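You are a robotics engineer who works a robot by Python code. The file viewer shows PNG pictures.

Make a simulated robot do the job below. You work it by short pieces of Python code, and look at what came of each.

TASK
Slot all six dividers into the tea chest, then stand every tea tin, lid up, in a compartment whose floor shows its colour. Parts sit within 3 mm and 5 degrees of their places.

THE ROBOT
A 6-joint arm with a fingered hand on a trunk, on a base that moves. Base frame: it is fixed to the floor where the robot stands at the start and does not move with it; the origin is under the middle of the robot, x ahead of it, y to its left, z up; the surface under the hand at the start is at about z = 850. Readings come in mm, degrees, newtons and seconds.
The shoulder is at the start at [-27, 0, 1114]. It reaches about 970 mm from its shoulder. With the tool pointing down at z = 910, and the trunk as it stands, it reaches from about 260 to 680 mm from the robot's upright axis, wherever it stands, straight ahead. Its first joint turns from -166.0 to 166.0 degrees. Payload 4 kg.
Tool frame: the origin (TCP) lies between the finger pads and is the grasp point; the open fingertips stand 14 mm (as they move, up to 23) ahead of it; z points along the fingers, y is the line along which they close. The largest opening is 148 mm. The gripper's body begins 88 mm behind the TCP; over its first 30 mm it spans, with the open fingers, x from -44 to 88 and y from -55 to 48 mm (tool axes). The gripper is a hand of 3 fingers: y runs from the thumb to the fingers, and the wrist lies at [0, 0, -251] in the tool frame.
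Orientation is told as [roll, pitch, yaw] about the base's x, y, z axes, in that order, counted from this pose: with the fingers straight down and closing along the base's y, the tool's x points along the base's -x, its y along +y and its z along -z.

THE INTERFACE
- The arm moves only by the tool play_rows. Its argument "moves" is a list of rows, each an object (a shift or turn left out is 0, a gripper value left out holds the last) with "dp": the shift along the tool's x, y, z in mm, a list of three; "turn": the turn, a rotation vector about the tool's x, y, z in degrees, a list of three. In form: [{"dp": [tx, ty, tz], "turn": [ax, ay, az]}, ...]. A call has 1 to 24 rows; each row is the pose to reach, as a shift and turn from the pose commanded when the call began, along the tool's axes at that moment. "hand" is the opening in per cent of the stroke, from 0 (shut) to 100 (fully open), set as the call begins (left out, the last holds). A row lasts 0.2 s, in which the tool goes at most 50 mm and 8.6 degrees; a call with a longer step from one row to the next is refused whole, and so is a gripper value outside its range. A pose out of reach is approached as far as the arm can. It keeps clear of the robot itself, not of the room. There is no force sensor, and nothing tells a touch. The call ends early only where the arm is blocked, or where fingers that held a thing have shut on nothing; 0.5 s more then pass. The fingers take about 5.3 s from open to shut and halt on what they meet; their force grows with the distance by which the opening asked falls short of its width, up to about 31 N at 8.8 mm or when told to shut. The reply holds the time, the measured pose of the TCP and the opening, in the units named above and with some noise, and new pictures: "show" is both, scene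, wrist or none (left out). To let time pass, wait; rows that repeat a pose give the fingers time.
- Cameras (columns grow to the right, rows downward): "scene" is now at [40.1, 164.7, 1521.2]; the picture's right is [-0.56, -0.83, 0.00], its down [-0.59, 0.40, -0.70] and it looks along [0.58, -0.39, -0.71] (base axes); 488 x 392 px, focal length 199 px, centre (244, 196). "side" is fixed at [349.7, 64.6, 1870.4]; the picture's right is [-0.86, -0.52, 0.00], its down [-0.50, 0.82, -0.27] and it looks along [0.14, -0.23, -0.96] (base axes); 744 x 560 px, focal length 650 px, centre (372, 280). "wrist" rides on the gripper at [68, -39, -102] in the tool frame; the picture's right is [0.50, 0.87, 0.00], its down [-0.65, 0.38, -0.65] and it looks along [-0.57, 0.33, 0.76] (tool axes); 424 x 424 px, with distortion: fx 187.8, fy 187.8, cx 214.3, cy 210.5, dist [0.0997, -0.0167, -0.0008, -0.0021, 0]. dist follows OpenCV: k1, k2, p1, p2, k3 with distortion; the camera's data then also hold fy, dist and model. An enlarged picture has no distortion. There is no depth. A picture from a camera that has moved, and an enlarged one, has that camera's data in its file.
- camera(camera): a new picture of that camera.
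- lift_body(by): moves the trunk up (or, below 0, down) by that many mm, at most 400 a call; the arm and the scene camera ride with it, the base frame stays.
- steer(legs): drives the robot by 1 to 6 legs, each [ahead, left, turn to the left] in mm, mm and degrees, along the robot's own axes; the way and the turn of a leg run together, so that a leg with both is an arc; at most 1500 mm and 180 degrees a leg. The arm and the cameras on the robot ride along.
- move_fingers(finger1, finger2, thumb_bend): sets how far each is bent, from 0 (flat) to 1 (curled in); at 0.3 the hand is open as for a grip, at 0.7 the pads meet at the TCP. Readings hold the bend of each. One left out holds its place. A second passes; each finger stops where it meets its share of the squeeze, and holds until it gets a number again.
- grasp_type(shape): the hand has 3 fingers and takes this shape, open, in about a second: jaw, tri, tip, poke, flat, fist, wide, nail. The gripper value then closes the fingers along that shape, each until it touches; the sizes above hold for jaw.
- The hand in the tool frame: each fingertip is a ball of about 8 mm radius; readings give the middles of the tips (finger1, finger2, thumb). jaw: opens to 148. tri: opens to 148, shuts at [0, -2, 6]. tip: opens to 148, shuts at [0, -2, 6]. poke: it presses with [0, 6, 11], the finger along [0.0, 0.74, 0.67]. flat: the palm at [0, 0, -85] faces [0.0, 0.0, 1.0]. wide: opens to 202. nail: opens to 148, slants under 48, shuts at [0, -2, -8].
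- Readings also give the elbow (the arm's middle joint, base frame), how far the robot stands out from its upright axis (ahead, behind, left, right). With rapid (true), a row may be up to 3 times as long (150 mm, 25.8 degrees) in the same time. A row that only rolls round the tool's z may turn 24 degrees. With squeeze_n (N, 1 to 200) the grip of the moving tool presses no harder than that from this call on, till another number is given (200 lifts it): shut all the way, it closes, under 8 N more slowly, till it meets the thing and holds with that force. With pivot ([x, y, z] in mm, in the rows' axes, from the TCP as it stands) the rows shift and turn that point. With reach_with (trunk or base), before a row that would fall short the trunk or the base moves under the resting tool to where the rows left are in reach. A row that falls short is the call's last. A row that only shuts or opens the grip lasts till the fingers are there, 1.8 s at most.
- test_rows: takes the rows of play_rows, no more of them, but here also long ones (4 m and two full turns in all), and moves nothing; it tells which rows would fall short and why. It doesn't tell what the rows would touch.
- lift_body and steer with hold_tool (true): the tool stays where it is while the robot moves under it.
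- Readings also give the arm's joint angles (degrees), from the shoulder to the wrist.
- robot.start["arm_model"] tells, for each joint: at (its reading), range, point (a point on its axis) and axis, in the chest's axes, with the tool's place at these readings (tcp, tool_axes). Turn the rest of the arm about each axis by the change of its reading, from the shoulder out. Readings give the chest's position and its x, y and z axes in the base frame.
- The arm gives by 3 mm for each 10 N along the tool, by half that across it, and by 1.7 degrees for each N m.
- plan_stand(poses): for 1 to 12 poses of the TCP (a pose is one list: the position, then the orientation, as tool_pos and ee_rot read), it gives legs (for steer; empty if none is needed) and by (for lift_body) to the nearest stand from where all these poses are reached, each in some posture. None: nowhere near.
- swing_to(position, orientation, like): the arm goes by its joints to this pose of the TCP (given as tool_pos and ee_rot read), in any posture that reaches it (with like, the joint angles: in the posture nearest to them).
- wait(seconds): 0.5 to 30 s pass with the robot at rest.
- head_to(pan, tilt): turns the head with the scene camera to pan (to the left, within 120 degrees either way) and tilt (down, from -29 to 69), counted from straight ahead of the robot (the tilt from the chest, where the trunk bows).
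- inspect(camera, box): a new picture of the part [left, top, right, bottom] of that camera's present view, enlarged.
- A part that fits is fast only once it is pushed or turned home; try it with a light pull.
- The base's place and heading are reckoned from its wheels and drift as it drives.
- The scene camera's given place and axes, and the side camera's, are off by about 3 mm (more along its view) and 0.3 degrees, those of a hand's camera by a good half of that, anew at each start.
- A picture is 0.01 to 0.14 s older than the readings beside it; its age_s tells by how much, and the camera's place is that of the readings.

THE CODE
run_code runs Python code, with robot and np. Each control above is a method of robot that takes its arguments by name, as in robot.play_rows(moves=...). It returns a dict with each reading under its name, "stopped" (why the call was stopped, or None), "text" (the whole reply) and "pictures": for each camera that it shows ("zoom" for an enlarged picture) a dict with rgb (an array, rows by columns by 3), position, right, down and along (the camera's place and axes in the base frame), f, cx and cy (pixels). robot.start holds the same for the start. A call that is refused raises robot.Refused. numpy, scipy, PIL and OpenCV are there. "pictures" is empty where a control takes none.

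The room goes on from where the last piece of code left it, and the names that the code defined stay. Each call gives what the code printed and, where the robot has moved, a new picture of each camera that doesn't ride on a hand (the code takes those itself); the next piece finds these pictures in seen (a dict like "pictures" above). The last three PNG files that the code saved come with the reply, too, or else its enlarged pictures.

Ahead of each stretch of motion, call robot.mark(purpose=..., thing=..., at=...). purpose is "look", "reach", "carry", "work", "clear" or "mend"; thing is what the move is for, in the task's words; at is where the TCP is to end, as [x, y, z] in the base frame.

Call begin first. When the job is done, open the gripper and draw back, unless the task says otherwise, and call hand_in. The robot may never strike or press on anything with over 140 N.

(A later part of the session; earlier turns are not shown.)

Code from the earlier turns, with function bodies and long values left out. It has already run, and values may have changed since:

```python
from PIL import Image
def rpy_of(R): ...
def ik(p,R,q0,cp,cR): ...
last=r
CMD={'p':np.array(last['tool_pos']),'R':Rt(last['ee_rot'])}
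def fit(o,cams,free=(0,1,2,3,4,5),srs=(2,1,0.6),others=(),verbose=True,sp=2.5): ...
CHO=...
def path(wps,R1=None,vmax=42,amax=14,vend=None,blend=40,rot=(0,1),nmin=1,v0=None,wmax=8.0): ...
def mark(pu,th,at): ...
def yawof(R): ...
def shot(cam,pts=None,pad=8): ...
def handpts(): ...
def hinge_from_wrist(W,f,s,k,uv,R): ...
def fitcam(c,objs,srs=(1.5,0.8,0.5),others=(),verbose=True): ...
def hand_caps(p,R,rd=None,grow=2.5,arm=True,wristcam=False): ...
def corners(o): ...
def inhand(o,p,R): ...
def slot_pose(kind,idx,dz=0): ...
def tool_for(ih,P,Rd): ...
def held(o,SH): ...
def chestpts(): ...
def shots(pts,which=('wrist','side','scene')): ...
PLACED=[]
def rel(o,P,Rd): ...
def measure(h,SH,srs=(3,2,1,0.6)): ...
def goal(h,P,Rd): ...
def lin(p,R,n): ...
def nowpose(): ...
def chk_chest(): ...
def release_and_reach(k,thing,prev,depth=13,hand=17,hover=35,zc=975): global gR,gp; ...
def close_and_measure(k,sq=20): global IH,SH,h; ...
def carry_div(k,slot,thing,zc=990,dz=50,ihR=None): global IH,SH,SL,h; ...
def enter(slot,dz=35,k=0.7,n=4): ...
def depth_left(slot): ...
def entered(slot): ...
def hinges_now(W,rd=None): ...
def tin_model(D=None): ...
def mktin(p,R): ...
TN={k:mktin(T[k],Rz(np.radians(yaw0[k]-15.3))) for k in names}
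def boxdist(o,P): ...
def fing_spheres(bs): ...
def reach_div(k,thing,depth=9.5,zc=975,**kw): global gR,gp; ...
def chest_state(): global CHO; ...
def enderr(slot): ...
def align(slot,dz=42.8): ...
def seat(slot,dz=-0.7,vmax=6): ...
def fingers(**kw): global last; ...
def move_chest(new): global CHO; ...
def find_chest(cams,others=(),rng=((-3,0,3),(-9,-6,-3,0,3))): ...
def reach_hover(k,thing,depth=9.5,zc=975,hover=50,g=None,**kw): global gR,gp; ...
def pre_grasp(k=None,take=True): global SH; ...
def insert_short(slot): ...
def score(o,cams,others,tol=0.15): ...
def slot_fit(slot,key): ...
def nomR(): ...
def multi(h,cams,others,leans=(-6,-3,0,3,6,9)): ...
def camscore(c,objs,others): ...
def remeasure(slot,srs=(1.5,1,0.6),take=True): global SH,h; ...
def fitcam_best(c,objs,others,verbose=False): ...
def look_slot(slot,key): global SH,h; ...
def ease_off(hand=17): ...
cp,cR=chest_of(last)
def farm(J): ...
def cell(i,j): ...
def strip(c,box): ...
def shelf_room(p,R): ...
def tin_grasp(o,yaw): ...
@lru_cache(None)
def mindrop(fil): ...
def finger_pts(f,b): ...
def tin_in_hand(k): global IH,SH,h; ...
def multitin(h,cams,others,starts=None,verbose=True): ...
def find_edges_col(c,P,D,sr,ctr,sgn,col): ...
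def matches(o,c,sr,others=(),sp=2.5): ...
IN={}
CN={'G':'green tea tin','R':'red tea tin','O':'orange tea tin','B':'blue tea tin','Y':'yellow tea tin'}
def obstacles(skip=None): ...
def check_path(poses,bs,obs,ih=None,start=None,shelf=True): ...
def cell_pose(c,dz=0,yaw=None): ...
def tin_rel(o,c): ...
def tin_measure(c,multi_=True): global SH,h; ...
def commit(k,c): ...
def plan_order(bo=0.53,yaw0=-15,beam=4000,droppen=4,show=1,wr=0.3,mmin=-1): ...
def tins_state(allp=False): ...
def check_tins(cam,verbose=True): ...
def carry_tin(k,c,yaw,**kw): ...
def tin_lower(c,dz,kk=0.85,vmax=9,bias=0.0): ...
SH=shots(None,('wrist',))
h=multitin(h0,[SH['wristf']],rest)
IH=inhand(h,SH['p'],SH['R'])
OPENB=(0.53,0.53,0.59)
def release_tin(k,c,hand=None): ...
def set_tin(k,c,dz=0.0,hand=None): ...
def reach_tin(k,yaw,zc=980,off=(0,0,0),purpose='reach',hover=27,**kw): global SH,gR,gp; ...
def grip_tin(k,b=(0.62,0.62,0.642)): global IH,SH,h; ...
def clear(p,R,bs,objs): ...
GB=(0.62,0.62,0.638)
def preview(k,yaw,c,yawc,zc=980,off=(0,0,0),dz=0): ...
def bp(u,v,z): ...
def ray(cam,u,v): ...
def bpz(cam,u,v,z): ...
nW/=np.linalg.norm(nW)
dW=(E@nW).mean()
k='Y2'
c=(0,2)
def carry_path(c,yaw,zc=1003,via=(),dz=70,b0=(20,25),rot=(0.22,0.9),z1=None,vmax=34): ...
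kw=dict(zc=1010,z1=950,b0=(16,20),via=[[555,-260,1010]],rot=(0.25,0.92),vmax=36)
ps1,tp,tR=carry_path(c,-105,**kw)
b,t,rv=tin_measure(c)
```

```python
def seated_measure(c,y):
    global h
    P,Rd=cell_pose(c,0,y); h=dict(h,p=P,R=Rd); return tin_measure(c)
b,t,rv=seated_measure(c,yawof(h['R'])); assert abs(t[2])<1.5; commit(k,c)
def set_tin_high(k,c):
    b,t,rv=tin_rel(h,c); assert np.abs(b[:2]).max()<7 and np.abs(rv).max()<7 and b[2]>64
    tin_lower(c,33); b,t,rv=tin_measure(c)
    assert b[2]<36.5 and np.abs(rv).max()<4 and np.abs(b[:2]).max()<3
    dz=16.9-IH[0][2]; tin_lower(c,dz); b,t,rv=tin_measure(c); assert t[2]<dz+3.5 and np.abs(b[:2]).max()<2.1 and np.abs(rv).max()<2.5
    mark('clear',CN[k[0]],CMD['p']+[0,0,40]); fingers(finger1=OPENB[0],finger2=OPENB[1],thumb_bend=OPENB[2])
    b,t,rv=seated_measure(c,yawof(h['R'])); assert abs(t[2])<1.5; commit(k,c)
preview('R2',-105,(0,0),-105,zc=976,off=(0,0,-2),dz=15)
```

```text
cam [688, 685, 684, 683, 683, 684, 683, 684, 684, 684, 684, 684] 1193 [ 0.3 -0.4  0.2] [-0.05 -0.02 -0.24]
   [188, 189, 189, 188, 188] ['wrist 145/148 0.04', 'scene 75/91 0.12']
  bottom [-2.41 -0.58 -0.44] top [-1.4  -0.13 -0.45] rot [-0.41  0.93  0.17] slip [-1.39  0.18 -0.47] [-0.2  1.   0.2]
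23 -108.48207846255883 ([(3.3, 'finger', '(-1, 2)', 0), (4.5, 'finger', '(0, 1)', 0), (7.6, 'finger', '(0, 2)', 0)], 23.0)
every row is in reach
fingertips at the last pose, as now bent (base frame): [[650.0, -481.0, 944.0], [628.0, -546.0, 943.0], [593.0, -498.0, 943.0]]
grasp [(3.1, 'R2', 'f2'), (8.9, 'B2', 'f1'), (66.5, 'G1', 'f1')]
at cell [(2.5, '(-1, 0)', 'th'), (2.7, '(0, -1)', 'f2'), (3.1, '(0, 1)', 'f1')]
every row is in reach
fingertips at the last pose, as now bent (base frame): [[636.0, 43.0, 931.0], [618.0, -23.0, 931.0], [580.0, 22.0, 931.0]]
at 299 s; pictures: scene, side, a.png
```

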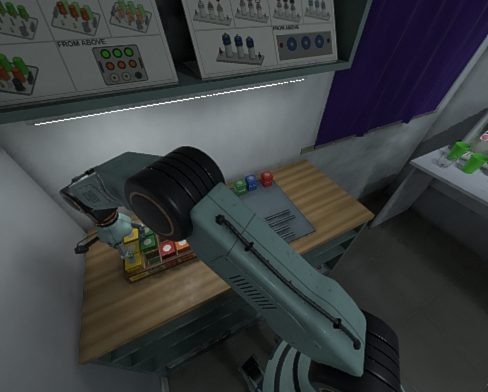

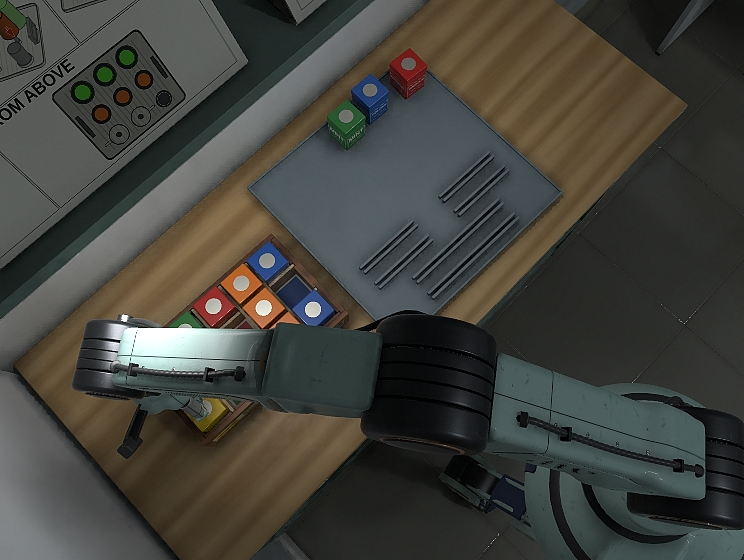

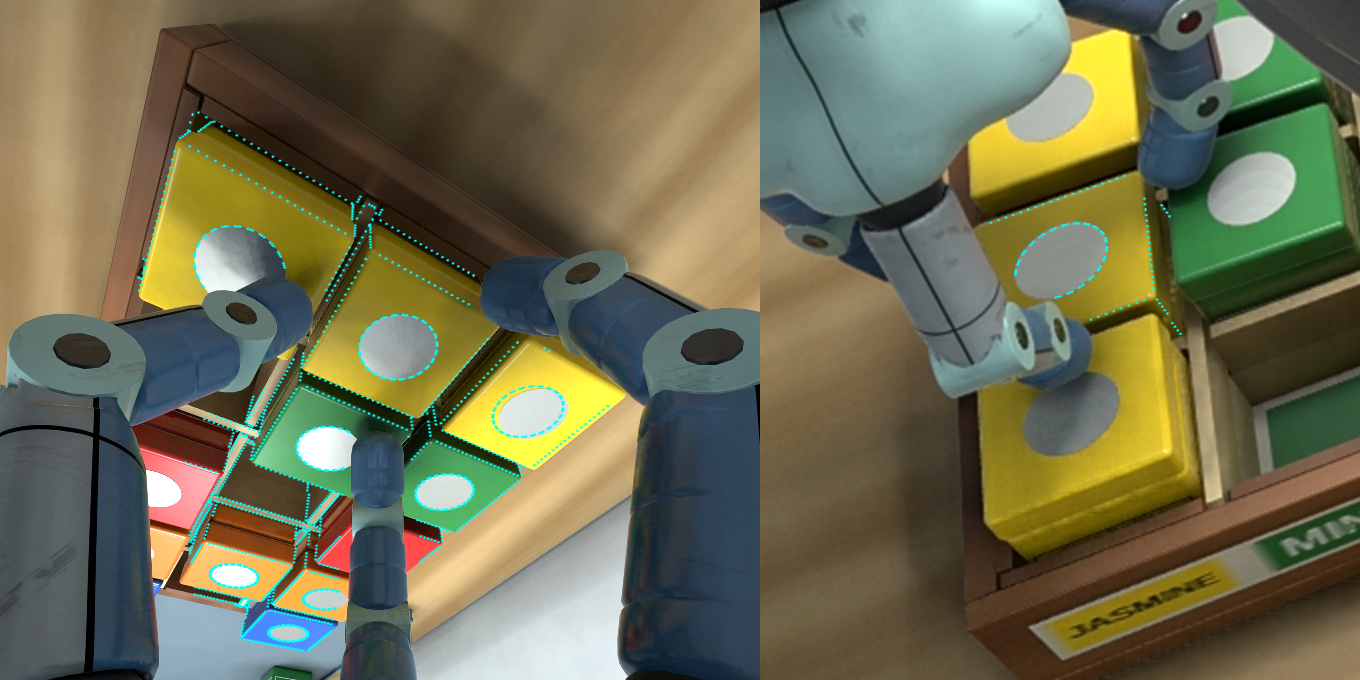

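```python
k='R2'; c=(0,0)
reach_tin(k,-105,zc=976,off=(0,0,-2),hover=25); grip_tin(k,GB)
```

```text
reach R2 23 ([(3.3, 'finger', '(-1, 2)', 0), (4.5, 'finger', '(0, 1)', 0), (7.6, 'finger', '(0, 2)', 0)], 23.0)
t 303.8 n 23 [623.6, -507.3, 947.3] [0.1, -0.2, -108.6] err [ 3.3 -0.6 -0.5] open 44.1 [0.53, 0.53, 0.58] [[33.8, 19.7, 6.0], [-33.9, 19.1, 5.7], [0.0, -28.7, 6.2]] chest [20.9, -105.5, 1119.5]
chest moved [-0.01 -0.02  0.  ] -0.0 ['side 293/293 0.04']
tins moved: [((0, -1), [0.0, 0.1, -0.0], np.float64(1.5), ['side 180/203 0.06']), ((-1, -1), [0.0, -0.0, -0.0], np.float64(1.8), ['side 154/220 0.04']), ((1, 2), [2.3, -0.5, 0.0], np.float64(0.4), ['side 173/193 0.06'])]
hand err [ 1.2 -1.1 -1. ] tin [ 1.1 -0.4  0.8] 0.1 ['wrist 217/241 0.04'] [(3.1, 'R2', 'f2'), (8.9, 'B2', 'f1'), (66.5, 'G1', 'f1')]
t 305.1 n 5 [619.2, -507.5, 924.9] [0.1, -0.3, -108.6] err [-0.7 -0.9  1.7] open 44.1 [0.53, 0.53, 0.58] [[33.8, 19.7, 6.0], [-33.9, 19.1, 5.7], [0.0, -28.7, 6.2]] chest [20.8, -105.4, 1119.5]
t 306.3 [619.5, -507.5, 925.3] open 31.8 [0.56, 0.56, 0.63] [[28.9, 14.7, 8.8], [-29.2, 15.4, 8.3], [-0.1, -20.3, 6.8]] None
   [179, 179, 179, 179, 179, 179, 179, 179, 109] ['wrist 195/195 0.03']
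in hand [-0.2  8.8  4. ] moved [-0.7 -1.  -0.9] [0.4 0.5 0.3]
at 306 s; pictures: scene, side, b.png
```

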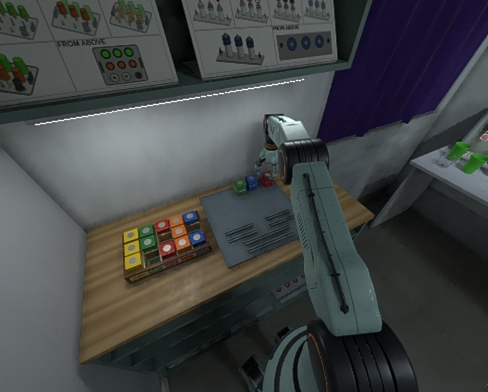

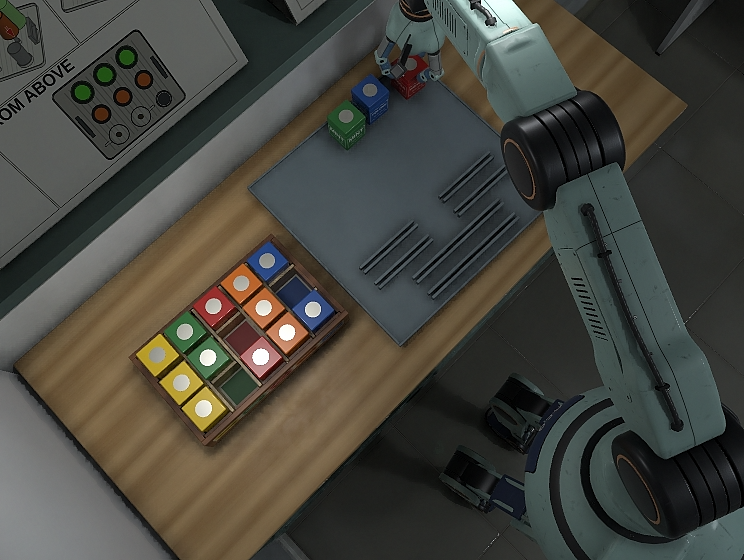

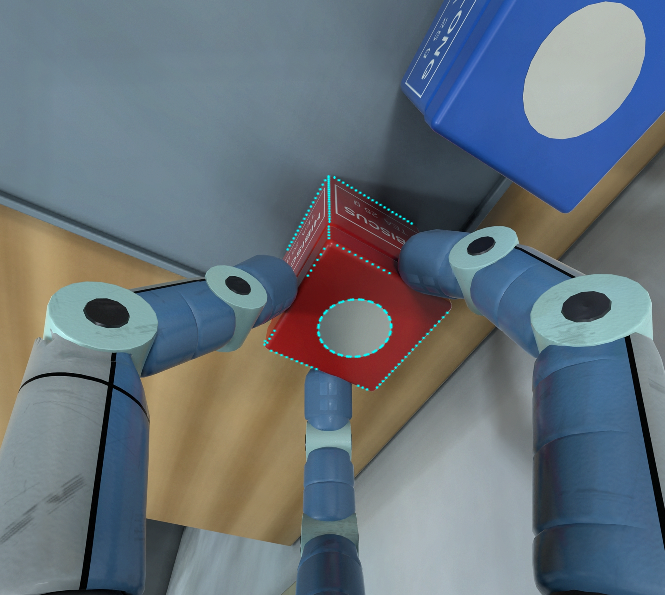

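```python
s=tins_state(); allo=list(IN.values())+[CHO]+PLACED
IN[(1,2)]=fit(IN[(1,2)],[s['side']],free=(0,1,5),others=[q for q in allo if q is not IN[(1,2)]],srs=(3,1.5,0.7),verbose=False); print(tin_rel(IN[(1,2)],(1,2)))
kw=dict(zc=1011,z1=946,b0=(13,18),via=[[545,-475,955],[540,-240,1011]],rot=(0.25,0.92),vmax=38)
ps1,tp,tR=carry_path(c,-105,**kw); print(len(ps1),rpy_of(tR),check_path(ps1,last['bend'],obstacles(k),IH),check_path(ps1,last['bend'],{j:TN[j] for j in TN if j!=k},IH)); assert len(ps1)<=24
carry_tin(k,c,-105,**kw); set_tin_high(k,c)
```

```text
chest moved [-0.01 -0.02  0.  ] -0.0 ['side 293/293 0.04']
(array([ 1.68746887,  0.07609466, -0.17706612]), array([ 1.27580404, -0.21989894, -0.17913939]), array([ 0.27324693, -0.38064357,  0.08774151]))
21 [   0.71171264   -0.61988015 -105.46699083] ([(10.3, 'tin', '(-1, 0)', 20), (11.0, 'tin', '(0, -1)', 20), (11.4, 'tin', '(1, 0)', 20)], 35.0) ([(12.2, 'finger', 'B2', 0), (29.4, 'tin', 'B2', 4), (58.1, 'tin', 'G1', 6)], 35.0)
carry 21 [   0.7   -0.6 -105.5] ([(10.3, 'tin', '(-1, 0)', 20), (11.0, 'tin', '(0, -1)', 20), (11.4, 'tin', '(1, 0)', 20)], 35.0)
t 310.7 n 21 [607.9, 15.2, 994.4] [0.7, -0.6, -105.3] err [-0.4 -0.5 -3.1] open 31.8 [0.56, 0.56, 0.63] [[28.9, 14.7, 8.8], [-28.9, 15.4, 7.9], [-0.1, -20.3, 6.8]] chest [20.9, -105.4, 1119.5]
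  cam [785, 786, 787, 787, 786, 786, 313, 787, 787, 787, 786, 787] 1307 [ 0.8 -0.6 -0. ] [ 0.07  0.05 -0.06]
   [211, 211, 187, 211, 211] ['wrist 145/196 0.06', 'scene 126/172 0.12']
  bottom [-0.86 -1.1  67.37] top [-0.06 -1.37 67.37] rot [0.26 0.75 0.21] slip [-0.2   0.07 -0.71] [0.3 0.6 0.2]
t 312.4 n 7 [607.2, 15.4, 961.6] [1.2, -0.7, -105.4] err [-1.2 -1.2 -1.4] open 31.8 [0.56, 0.56, 0.63] [[28.9, 14.7, 8.8], [-28.9, 15.4, 7.9], [-0.1, -20.3, 6.8]] chest [20.9, -105.4, 1119.5]
  cam [766, 765, 765, 765, 766, 765, 766, 765, 765, 765, 765, 765] 1295 [0.1 0.  1.7] [ 0.01  0.16 -0.2 ]
   [150, 102, 150, 150, 95] ['wrist 129/163 0.05', 'scene 56/100 0.09']
  bottom [-0.96 -0.68 34.9 ] top [-0.79 -0.55 34.9 ] rot [-0.12  0.15 -0.06] slip [ 0.03 -0.07 -0.09] [-0.2 -0.1 -0.3]
t 313.7 n 4 [608.8, 15.8, 941.2] [1.2, -0.7, -105.4] err [-0.1 -1.   0.2] open 31.8 [0.56, 0.56, 0.63] [[28.9, 14.7, 8.8], [-28.9, 15.4, 7.9], [-0.1, -20.3, 6.8]] chest [20.8, -105.4, 1119.5]
  cam [732, 733, 732, 731, 732, 731, 732, 731, 733, 732, 733, 732] 1234 [-0.1 -0.4  0.4] [-0.02  0.12 -0.18]
   [119, 109, 118, 118, 119] ['wrist 128/128 0.06', 'scene 33/46 0.14']
  bottom [-0.5  -0.82 13.19] top [ 0.83 -0.69 13.18] rot [-0.13  1.23 -0.26] slip [-0.03 -0.1  -0.28] [ 0.3  1.  -0.2]
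t 314.6 [608.8, 15.8, 941.3] open 44.2 [0.53, 0.53, 0.59] [[34.3, 19.5, 7.0], [-33.7, 19.6, 6.6], [-0.4, -29.3, 5.9]] None
  cam [765, 765, 766, 766, 766, 766, 766, 766, 766, 765, 766, 765] 1323 [-0.1 -0.4  0.2] [-0.05  0.12 -0.2 ]
   [126, 125, 126, 126, 126] ['wrist 121/146 0.06', 'scene 46/75 0.16']
  bottom [-0.55  0.18 -0.36] top [ 0.9   0.57 -0.38] rot [-0.34  1.34  1.74] slip [ 1.17  0.42 -0.37] [0.  1.4 1.8]
at 315 s; pictures: scene, side, a.png
```

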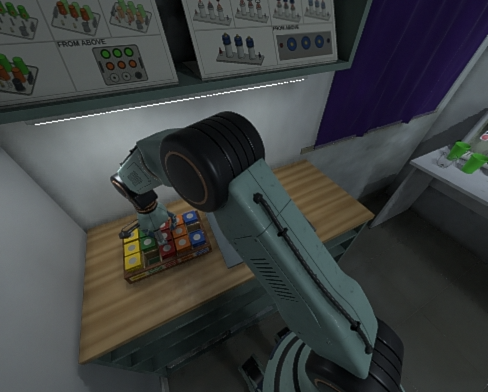

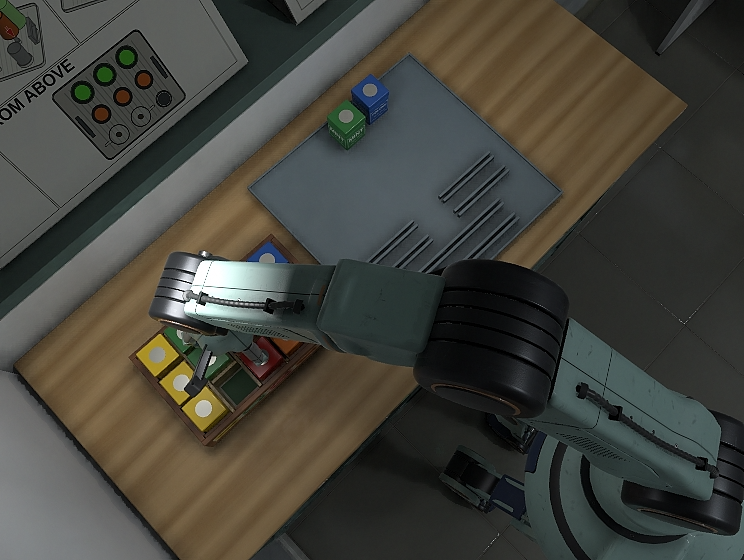

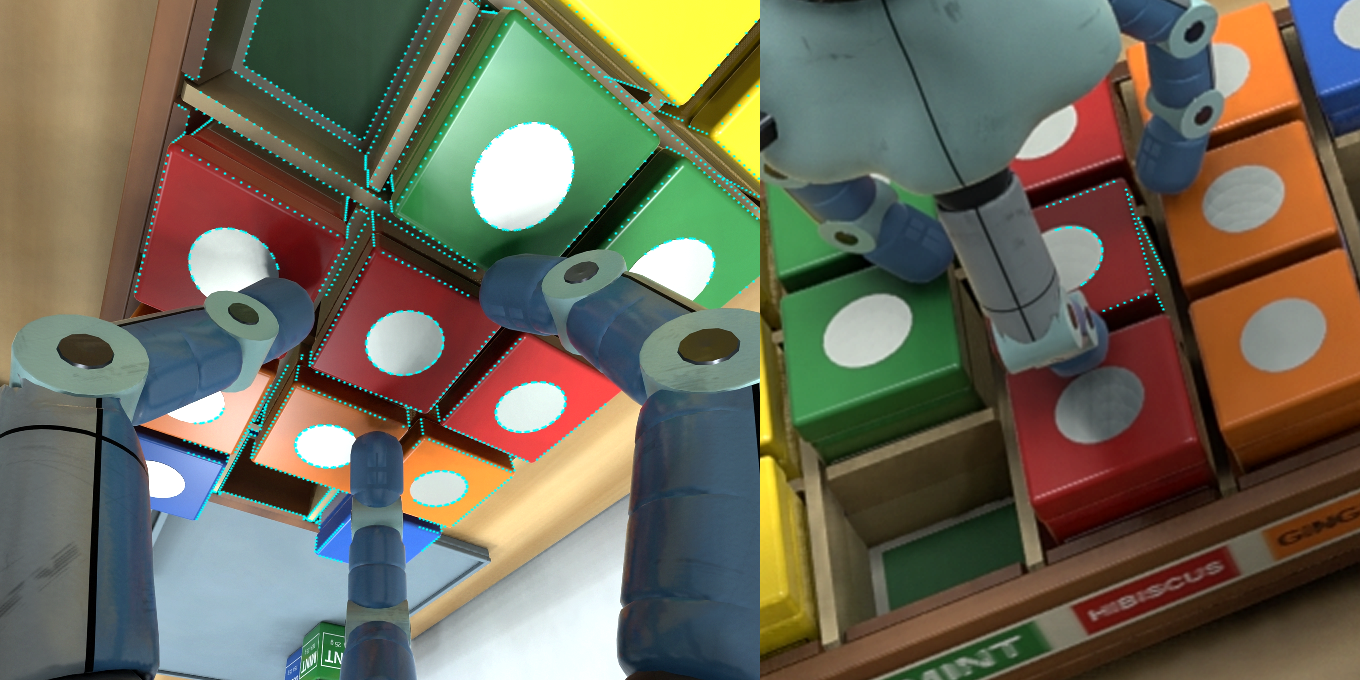

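```python
k='B2'; c=(0,-2)
preview(k,-15,c,-15,zc=974,off=(0,0,-1.3),dz=15)
g=tin_grasp(TN[k],-15); FP,FR,_=fing_spheres(list(OPENB)); print('finger to wall',dW-((FP@g[1].T+g[0])@nW+FR).max())
print(ik(g[0],g[1],np.array(last['joint angles']),cp,cR)[0].round(0))
```

```text
19 -16.302471772737587 ([(4.3, 'finger', '(-1, 0)', 0), (5.5, 'finger', '(0, 1)', 0), (6.0, 'finger', '(0, -1)', 0)], 22.0)
every row is in reach
fingertips at the last pose, as now bent (base frame): [[629.0, -416.0, 942.0], [694.0, -435.0, 942.0], [648.0, -471.0, 943.0]]
grasp [(3.1, 'B2', 'f2'), (16.5, 'G1', 'f1')]
at cell [(1.5, '(-1, -2)', 'f1'), (1.8, '(1, -2)', 'f2'), (12.6, '(1, -1)', 'f2')]
every row is in reach
fingertips at the last pose, as now bent (base frame): [[559.0, -72.0, 930.0], [625.0, -89.0, 930.0], [580.0, -127.0, 931.0]]
finger to wall 28.372001029322973
[  24.   56.    0.   45.    3.   71. -104.]
at 315 s; pictures: scene, side
```

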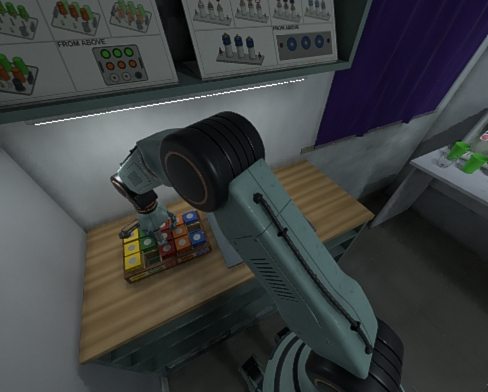

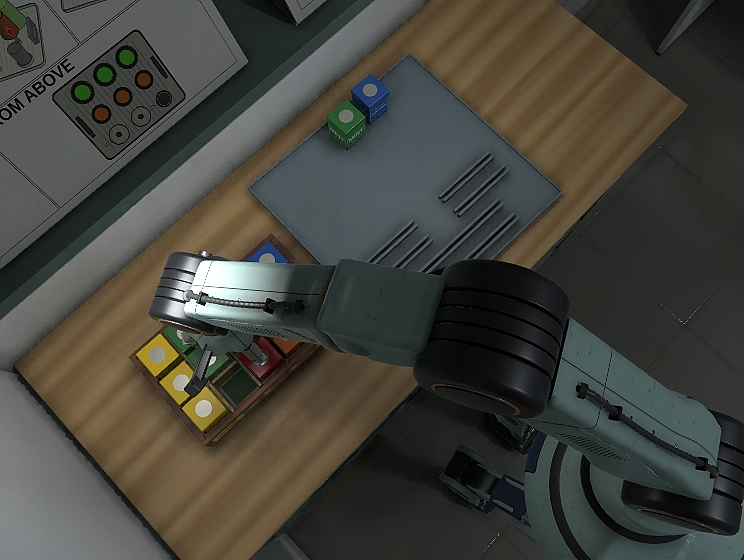

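```python
reach_tin(k,-15,zc=974,off=(0,0,-1.3),hover=25); grip_tin(k,GB)
```

```text
reach B2 19 ([(4.3, 'finger', '(-1, 0)', 0), (5.5, 'finger', '(0, 1)', 0), (6.0, 'finger', '(0, -1)', 0)], 22.0)
t 318.9 n 19 [656.3, -441.9, 946.9] [-0.1, 0.0, -16.1] err [ 0.7  0.8 -0.3] open 43.9 [0.53, 0.53, 0.59] [[34.3, 19.5, 7.0], [-33.7, 19.5, 6.4], [-0.4, -29.3, 5.9]] chest [20.8, -105.4, 1119.5]
chest moved [-0.    0.01  0.  ] -0.0 ['side 250/250 0.03']
tins moved: [((0, -1), [0.0, 0.1, -0.0], np.float64(1.4), ['side 182/201 0.11']), ((-1, -1), [0.0, -0.0, -0.0], np.float64(1.7), ['side 154/220 0.04'])]
hand err [ 0.2  1.3 -0.5] tin [ 1.6 -0.7  0.1] 0.0 ['wrist 227/241 0.11'] [(3.1, 'B2', 'f2'), (16.5, 'G1', 'f1')]
t 320.1 n 5 [655.1, -442.5, 923.1] [-0.1, -0.1, -16.1] err [-0.6  1.3  0.7] open 43.9 [0.53, 0.53, 0.59] [[34.3, 19.5, 7.0], [-33.7, 19.5, 6.4], [-0.4, -29.3, 5.9]] chest [20.9, -105.4, 1119.5]
t 321.1 [655.0, -442.5, 923.6] open 32.0 [0.56, 0.56, 0.62] [[29.4, 15.9, 7.5], [-28.8, 16.7, 7.8], [0.3, -21.0, 5.1]] None
   [183, 183, 183, 183, 183, 183, 183, 183, 183] ['wrist 194/195 0.02']
in hand [-0.2  8.   2. ] moved [0.6 0.5 0. ] [-0.7  0.2  0.3]
at 321 s; pictures: scene, side, b.png
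```

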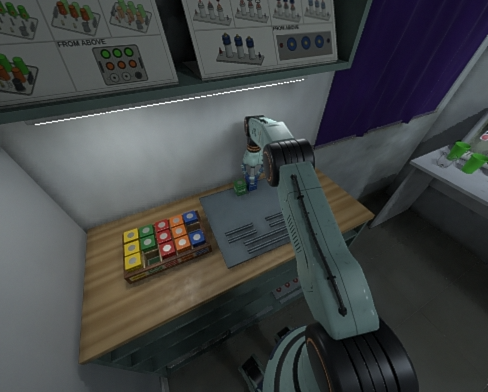

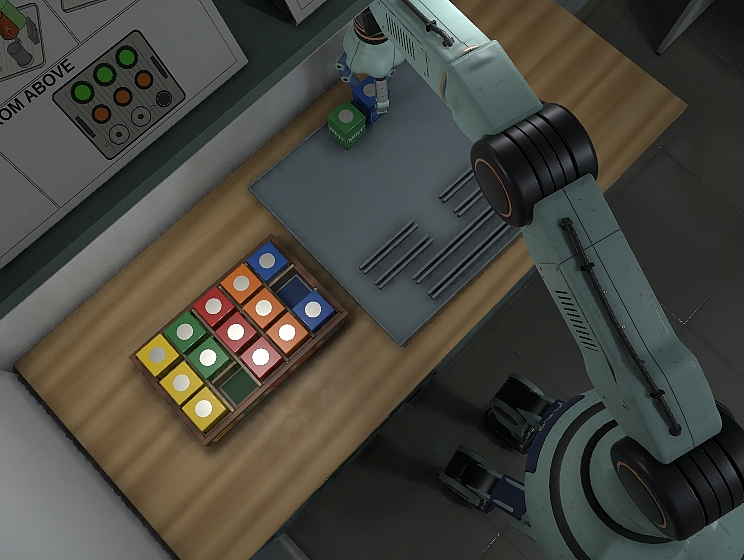

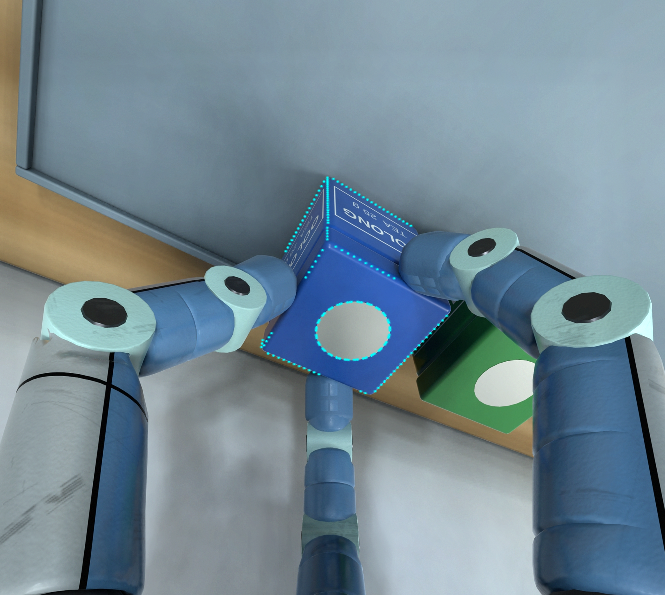

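```python
kw=dict(zc=1009,z1=944,b0=(13,18),via=[[565,-421,953],[545,-240,1009]],rot=(0.3,0.92),vmax=34)
ps1,tp,tR=carry_path(c,-15,**kw); cg=check_path(ps1,last['bend'],{j:TN[j] for j in TN if j!=k},IH); print(len(ps1),rpy_of(tR),cg); assert len(ps1)<=24 and cg[0][0][0]>8
carry_tin(k,c,-15,**kw); set_tin_high(k,c)
```

```text
18 [  0.49360775  -0.23868329 -15.03197871] ([(15.7, 'tin', 'G1', 0), (18.2, 'finger', 'G1', 0)], 33.0)
carry 18 [  0.5  -0.2 -15. ] ([(9.9, 'tin', '(1, -2)', 17), (10.4, 'tin', '(-1, -2)', 17), (10.6, 'tin', '(0, -1)', 17)], 33.0)
t 325.1 n 18 [587.1, -99.2, 993.9] [0.5, -0.1, -15.2] err [ 0.2 -2.3 -1.6] open 31.9 [0.56, 0.56, 0.62] [[29.4, 15.9, 7.5], [-28.8, 16.7, 7.8], [-0.5, -20.7, 4.8]] chest [20.8, -105.4, 1119.5]
  cam [622] 970 [-1.3 -0.5  1. ] [-0.06 -0.03 -0.23]
   [302, 302, 302, 302, 211] ['wrist 186/199 0.04', 'scene 175/183 0.19', 'side 14/24 0.08']
  bottom [ 0.22 -4.06 69.2 ] top [ 0.41 -2.   69.16] rot [-1.91  0.18 -0.21] slip [ 0.11  0.35 -0.13] [-1.8  0.6  0.1]
t 326.9 n 7 [587.4, -96.3, 958.4] [1.8, -0.2, -14.8] err [ 0.3 -1.1 -0.7] open 31.9 [0.56, 0.56, 0.62] [[29.4, 15.9, 7.5], [-28.8, 16.7, 7.8], [-0.5, -20.7, 4.8]] chest [20.9, -105.4, 1119.5]
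  cam [619] 883 [-1.1  0.   0.6] [-0.01  0.15 -0.18]
   [210, 210, 210, 210, 211] ['wrist 157/167 0.03', 'scene 108/115 0.18', 'side 13/47 0.61']
  bottom [-0.14  0.48 34.61] top [ 0.07  1.1  34.61] rot [-0.57  0.19  0.23] slip [-0.03 -0.02  0.07] [-0.   0.1  0. ]
t 328.0 n 4 [587.9, -95.4, 938.2] [2.4, -0.4, -14.9] err [ 1.   0.4 -1.2] open 31.9 [0.56, 0.56, 0.62] [[29.4, 15.9, 7.5], [-28.8, 16.7, 7.8], [-0.5, -20.7, 4.8]] chest [20.9, -105.4, 1119.5]
  cam [584] 830 [-0.1 -0.7  1.4] [-0.12  0.1  -0.14]
   [166, 118, 166, 166, 166] ['wrist 125/131 0.04', 'scene 70/71 0.13']
  bottom [-0.93  0.57 14.45] top [-0.86  0.83 14.45] rot [-0.24  0.07  0.48] slip [-0.05 -0.03  0.07] [-0.   0.1  0.2]
t 328.9 [587.8, -95.5, 938.5] open 44.3 [0.53, 0.53, 0.59] [[33.7, 20.6, 6.6], [-34.1, 19.9, 6.8], [-0.4, -29.3, 6.0]] None
  cam [599] 874 [-0.3 -0.6  1.1] [-0.18 -0.05 -0.13]
   [190, 190, 190, 190, 190] ['wrist 118/145 0.02', 'scene 91/109 0.09']
  bottom [-1.11 -1.59  0.43] top [-0.93 -1.13  0.43] rot [-0.43  0.16  0.59] slip [-1.22 -0.88  0.23] [-0.3  0.4  0.6]
at 329 s; pictures: scene, side, a.png
```

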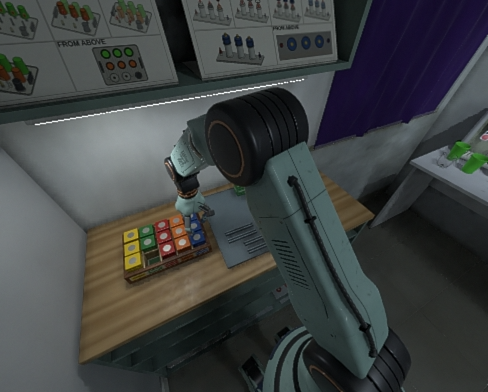

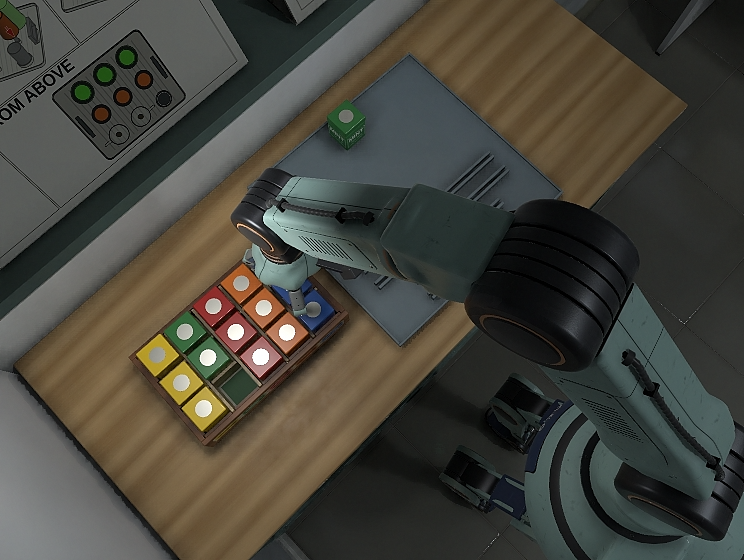

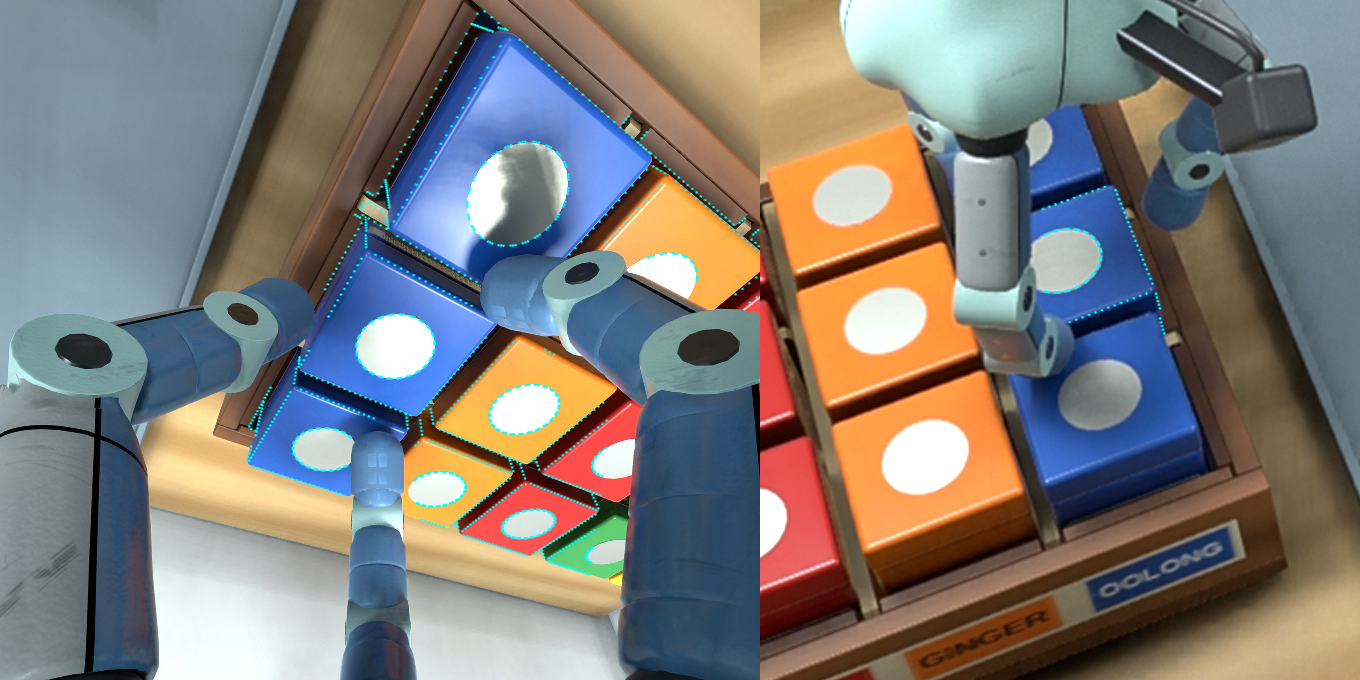

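```python
k='G1'; c=(-1,1)
preview(k,-15,c,-15,zc=972,off=(0,0,-1.3),dz=15)
reach_tin(k,-15,zc=972,off=(0,0,-1.3),hover=25); grip_tin(k,GB)
```

```text
14 -14.520790699336537 ([(3.5, 'finger', '(-1, -2)', 0), (4.4, 'finger', '(1, -2)', 0), (6.6, 'finger', '(0, -2)', 0)], 23.0)
every row is in reach
fingertips at the last pose, as now bent (base frame): [[637.0, -355.0, 942.0], [703.0, -372.0, 942.0], [658.0, -411.0, 943.0]]
grasp [(3.1, 'G1', 'f2')]
at cell [(1.9, '(-1, 0)', 'th'), (2.3, '(0, 1)', 'f2'), (13.4, '(0, 2)', 'f2')]
every row is in reach
fingertips at the last pose, as now bent (base frame): [[550.0, 97.0, 930.0], [616.0, 79.0, 930.0], [570.0, 41.0, 931.0]]
reach G1 14 ([(3.5, 'finger', '(-1, -2)', 0), (4.4, 'finger', '(1, -2)', 0), (6.6, 'finger', '(0, -2)', 0)], 23.0)
t 332.1 n 14 [665.0, -382.2, 946.4] [0.0, -0.2, -14.7] err [ 0.8 -0.6 -0.7] open 43.8 [0.53, 0.53, 0.59] [[33.7, 20.3, 5.6], [-34.1, 20.2, 6.1], [-0.4, -28.3, 6.4]] chest [20.8, -105.4, 1119.5]
chest moved [ 0.01 -0.05  0.  ] 0.0 ['side 195/195 0.03']
tins moved: [((0, -1), [0.0, 0.1, -0.0], np.float64(1.4), ['side 171/203 0.08']), ((-1, -1), [0.0, -0.0, -0.0], np.float64(1.8), ['side 153/220 0.04'])]
hand err [-0.5 -0.1  0.5] tin [1.1 1.1 0.2] 0.2 ['wrist 221/244 0.07'] [(3.1, 'G1', 'f2')]
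t 333.3 n 5 [665.5, -381.5, 922.3] [0.0, -0.3, -14.7] err [0.9 0.4 0.4] open 43.8 [0.53, 0.53, 0.59] [[33.7, 20.3, 5.6], [-34.1, 20.2, 6.1], [-0.4, -28.3, 6.4]] chest [20.8, -105.4, 1119.5]
t 334.4 [665.8, -382.9, 921.8] open 32.6 [0.56, 0.56, 0.63] [[29.2, 15.9, 7.5], [-29.4, 15.7, 8.3], [0.4, -21.2, 6.3]] None
   [175, 175, 175, 175, 175, 102, 175, 176, 176] ['wrist 195/196 0.03']
in hand [-0.3  7.8  1.4] moved [ 0.7  0.1 -0.7] [-0.5  0.4  0.1]
at 334 s; pictures: scene, side, b.png
```

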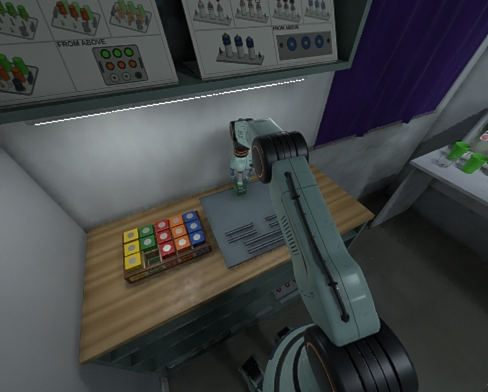

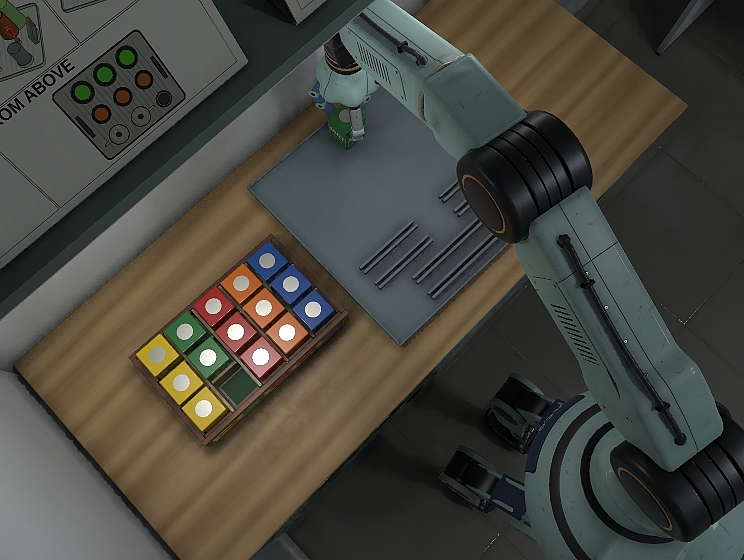

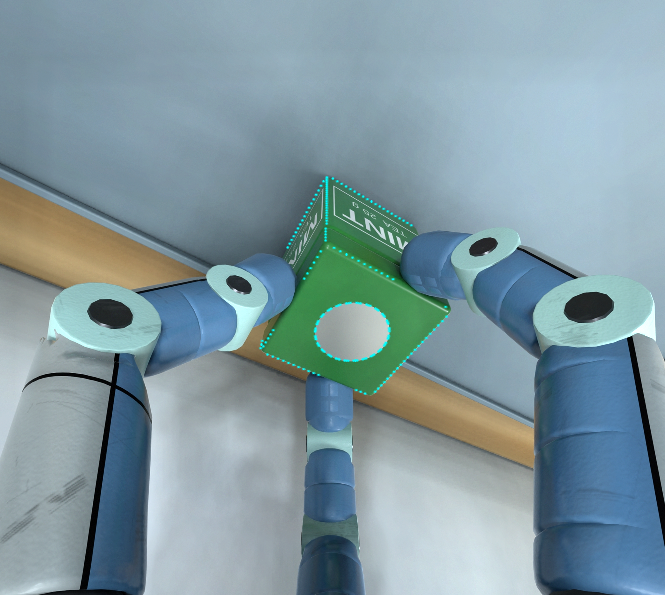

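```python
def survey():
    s=shots(chestpts(),('side','scene')); allo=list(IN.values())+[CHO]+PLACED
    for cc in sorted(IN,reverse=True):
        o=fit(IN[cc],[s['side']],free=(0,1,5),others=[q for q in allo if q is not IN[cc]],srs=(3,1.5,0.7),verbose=False); b,t,rv=tin_rel(o,cc); b0,t0,rv0=tin_rel(IN[cc],cc)
        print(cc,'side',t[:2].round(1),round(np.hypot(*t[:2]),1),round(rv[2],1),'| earlier',t0.round(1),rv0.round(1),o['info'])
    return s
S_=survey(); Image.fromarray(S_['side']['rgb']).save('a.png'); print(S_['side']['rgb'].shape)
```

```text
(1, 2) side [ 1.3 -0.2] 1.3 0.1 | earlier [ 1.3 -0.2 -0.2] [ 0.3 -0.4  0.1] ['side 173/193 0.06']
(1, 1) side [0.2 1.8] 1.8 0.2 | earlier [ 0.3  1.8 -0.3] [-0.1  0.2 -0.2] ['side 161/216 0.06']
(1, 0) side [ 0.7 -0.7] 1.0 0.0 | earlier [ 0.8 -0.6 -0.3] [ 0.1  0.2 -0.4] ['side 132/205 0.01']
(1, -1) side [-1.  -0.7] 1.3 0.6 | earlier [-1.2 -0.9  0.1] [-0.1  0.5 -0.1] ['side 180/187 0.07']
(1, -2) side [-1.2  0.6] 1.4 -0.4 | earlier [-1.3  0.6  0. ] [-0.2  0.2 -0. ] ['side 159/178 0.04']
(0, 2) side [-1.5 -0. ] 1.5 -0.0 | earlier [-1.4 -0.1 -0.4] [-0.4  0.9  0.2] ['side 167/177 0.08']
(0, 1) side [0.2 1.8] 1.8 -0.7 | earlier [ 0.2  1.6 -0.5] [-0.2  0.4 -1. ] ['side 159/218 0.10']
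(0, 0) side [1.  0.7] 1.3 2.6 | earlier [ 0.9  0.6 -0.4] [-0.3  1.3  1.7] ['side 180/213 0.09']
(0, -1) side [ 0.1 -0.2] 0.2 2.0 | earlier [ 0.1 -0.3 -0.1] [-0.   0.3  0. ] ['side 172/203 0.07']
(0, -2) side [-0.7 -1. ] 1.2 0.4 | earlier [-0.9 -1.1  0.4] [-0.4  0.2  0.6] ['side 159/223 0.07']
(-1, 2) side [1.  0.2] 1.0 0.5 | earlier [ 1.2  0.3 -0.2] [-0.2 -0.1  0.2] ['side 165/194 0.06']
(-1, 0) side [ 0.5 -1.8] 1.9 0.6 | earlier [ 0.6 -1.7  0. ] [-0.2 -0.1 -0.1] ['side 205/209 0.14']
(-1, -1) side [ 1.1 -0.6] 1.2 1.8 | earlier [ 1.1 -0.6  0.2] [0.1 0.2 0.1] ['side 152/220 0.03']
(-1, -2) side [0.4 1.2] 1.3 -0.4 | earlier [0.1 1.2 0.5] [-0.2  0.5 -0.2] ['side 159/178 0.10']
(1494, 1542, 3)
at 334 s; pictures: a.png
```

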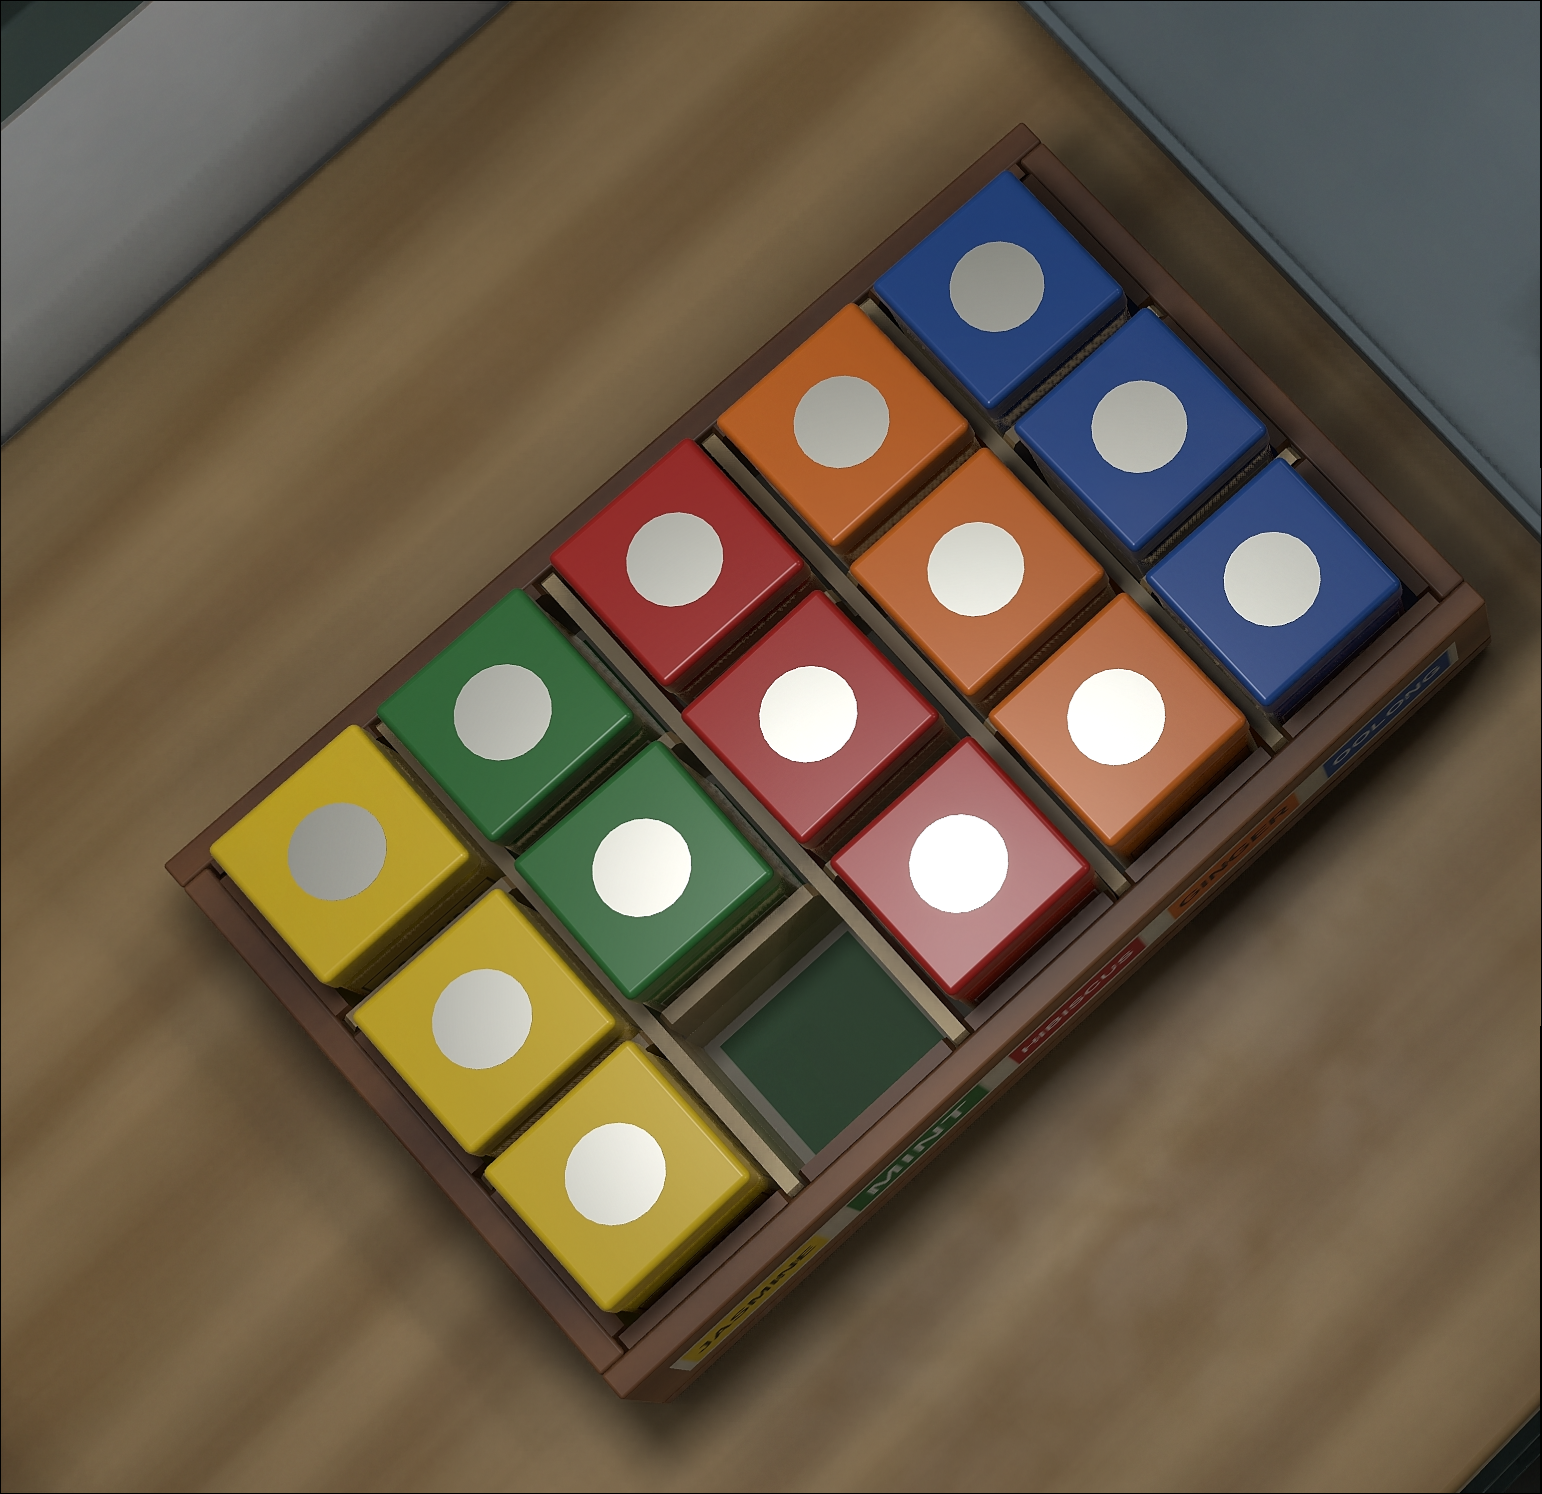

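```python
kw=dict(zc=1010,z1=945,b0=(14,20),via=[[555,-210,1010]],rot=(0.25,0.92),vmax=34)
carry_tin(k,c,-15,**kw); set_tin_high(k,c)
```

```text
carry 20 [  0.5  -0.7 -15.4] ([(11.0, 'tin', '(0, 1)', 19), (11.1, 'tin', '(-1, 2)', 19), (11.9, 'tin', '(0, 2)', 19)], 27.0)
t 338.8 n 20 [577.8, 70.2, 995.4] [0.3, -0.7, -15.3] err [ 0.7 -0.5  0.5] open 31.8 [0.56, 0.56, 0.63] [[29.2, 15.9, 7.5], [-29.2, 17.7, 8.5], [0.1, -20.1, 5.8]] chest [20.8, -105.5, 1119.5]
  cam [899] 1285 [-0.9 -0.9  0.9] [-0.05  0.08 -0.12]
   [208, 208, 208, 208, 208] ['wrist 142/201 0.03', 'scene 119/153 0.17']
  bottom [ 0.35 -1.69 70.6 ] top [ 0.05  0.71 70.55] rot [-2.22 -0.28 -0.02] slip [0.23 1.3  0.22] [-1.9  0.3 -0. ]
t 340.5 n 7 [577.7, 68.5, 956.1] [2.1, -0.5, -15.4] err [ 0.8 -1.5 -1. ] open 31.8 [0.56, 0.56, 0.63] [[29.2, 15.9, 7.5], [-29.2, 17.7, 8.5], [0.1, -20.1, 5.8]] chest [20.9, -105.3, 1119.5]
  cam [750] 1056 [-0.3 -1.2  1. ] [-0.08  0.17 -0.16]
   [189, 187, 188, 185, 186] ['wrist 162/195 0.03', 'scene 75/105 0.16']
  bottom [ 1.28 -0.15 32.33] top [ 0.56  0.01 32.33] rot [-0.15 -0.67 -0.24] slip [ 0.42  0.15 -0.51] [ 0.1 -0.8 -0.2]
t 341.5 n 3 [576.9, 69.6, 939.5] [2.3, -0.1, -15.4] err [ 0.2 -0.5 -0.8] open 31.8 [0.56, 0.56, 0.63] [[29.2, 15.9, 7.5], [-29.2, 17.7, 8.5], [0.1, -20.1, 5.8]] chest [20.9, -105.3, 1119.5]
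  cam [717] 1005 [-0.5 -1.7  0.1] [-0.1   0.13 -0.2 ]
   [161, 161, 161, 161, 161] ['wrist 119/130 0.02', 'scene 61/61 0.12']
  bottom [-0.47 -0.24 16.4 ] top [-0.07  0.04 16.4 ] rot [-0.26  0.36  0.08] slip [-0.33 -0.13  0.41] [-0.1  0.6  0.4]
t 342.5 [576.7, 69.5, 939.8] open 43.8 [0.53, 0.53, 0.59] [[34.0, 19.8, 5.7], [-33.9, 19.9, 5.8], [0.4, -27.5, 6.4]] None
  cam [694] 1009 [-0.6 -1.7  0.1] [-0.11  0.12 -0.18]
   [185, 186, 184, 185, 186] ['wrist 140/140 0.04', 'scene 88/102 0.13']
  bottom [-0.66 -2.95  0.16] top [-0.5  -1.87  0.15] rot [-1.    0.15 -0.36] slip [-0.74 -1.63 -0.21] [-0.9  0.4 -0.4]
at 343 s; pictures: scene, side, a.png
```

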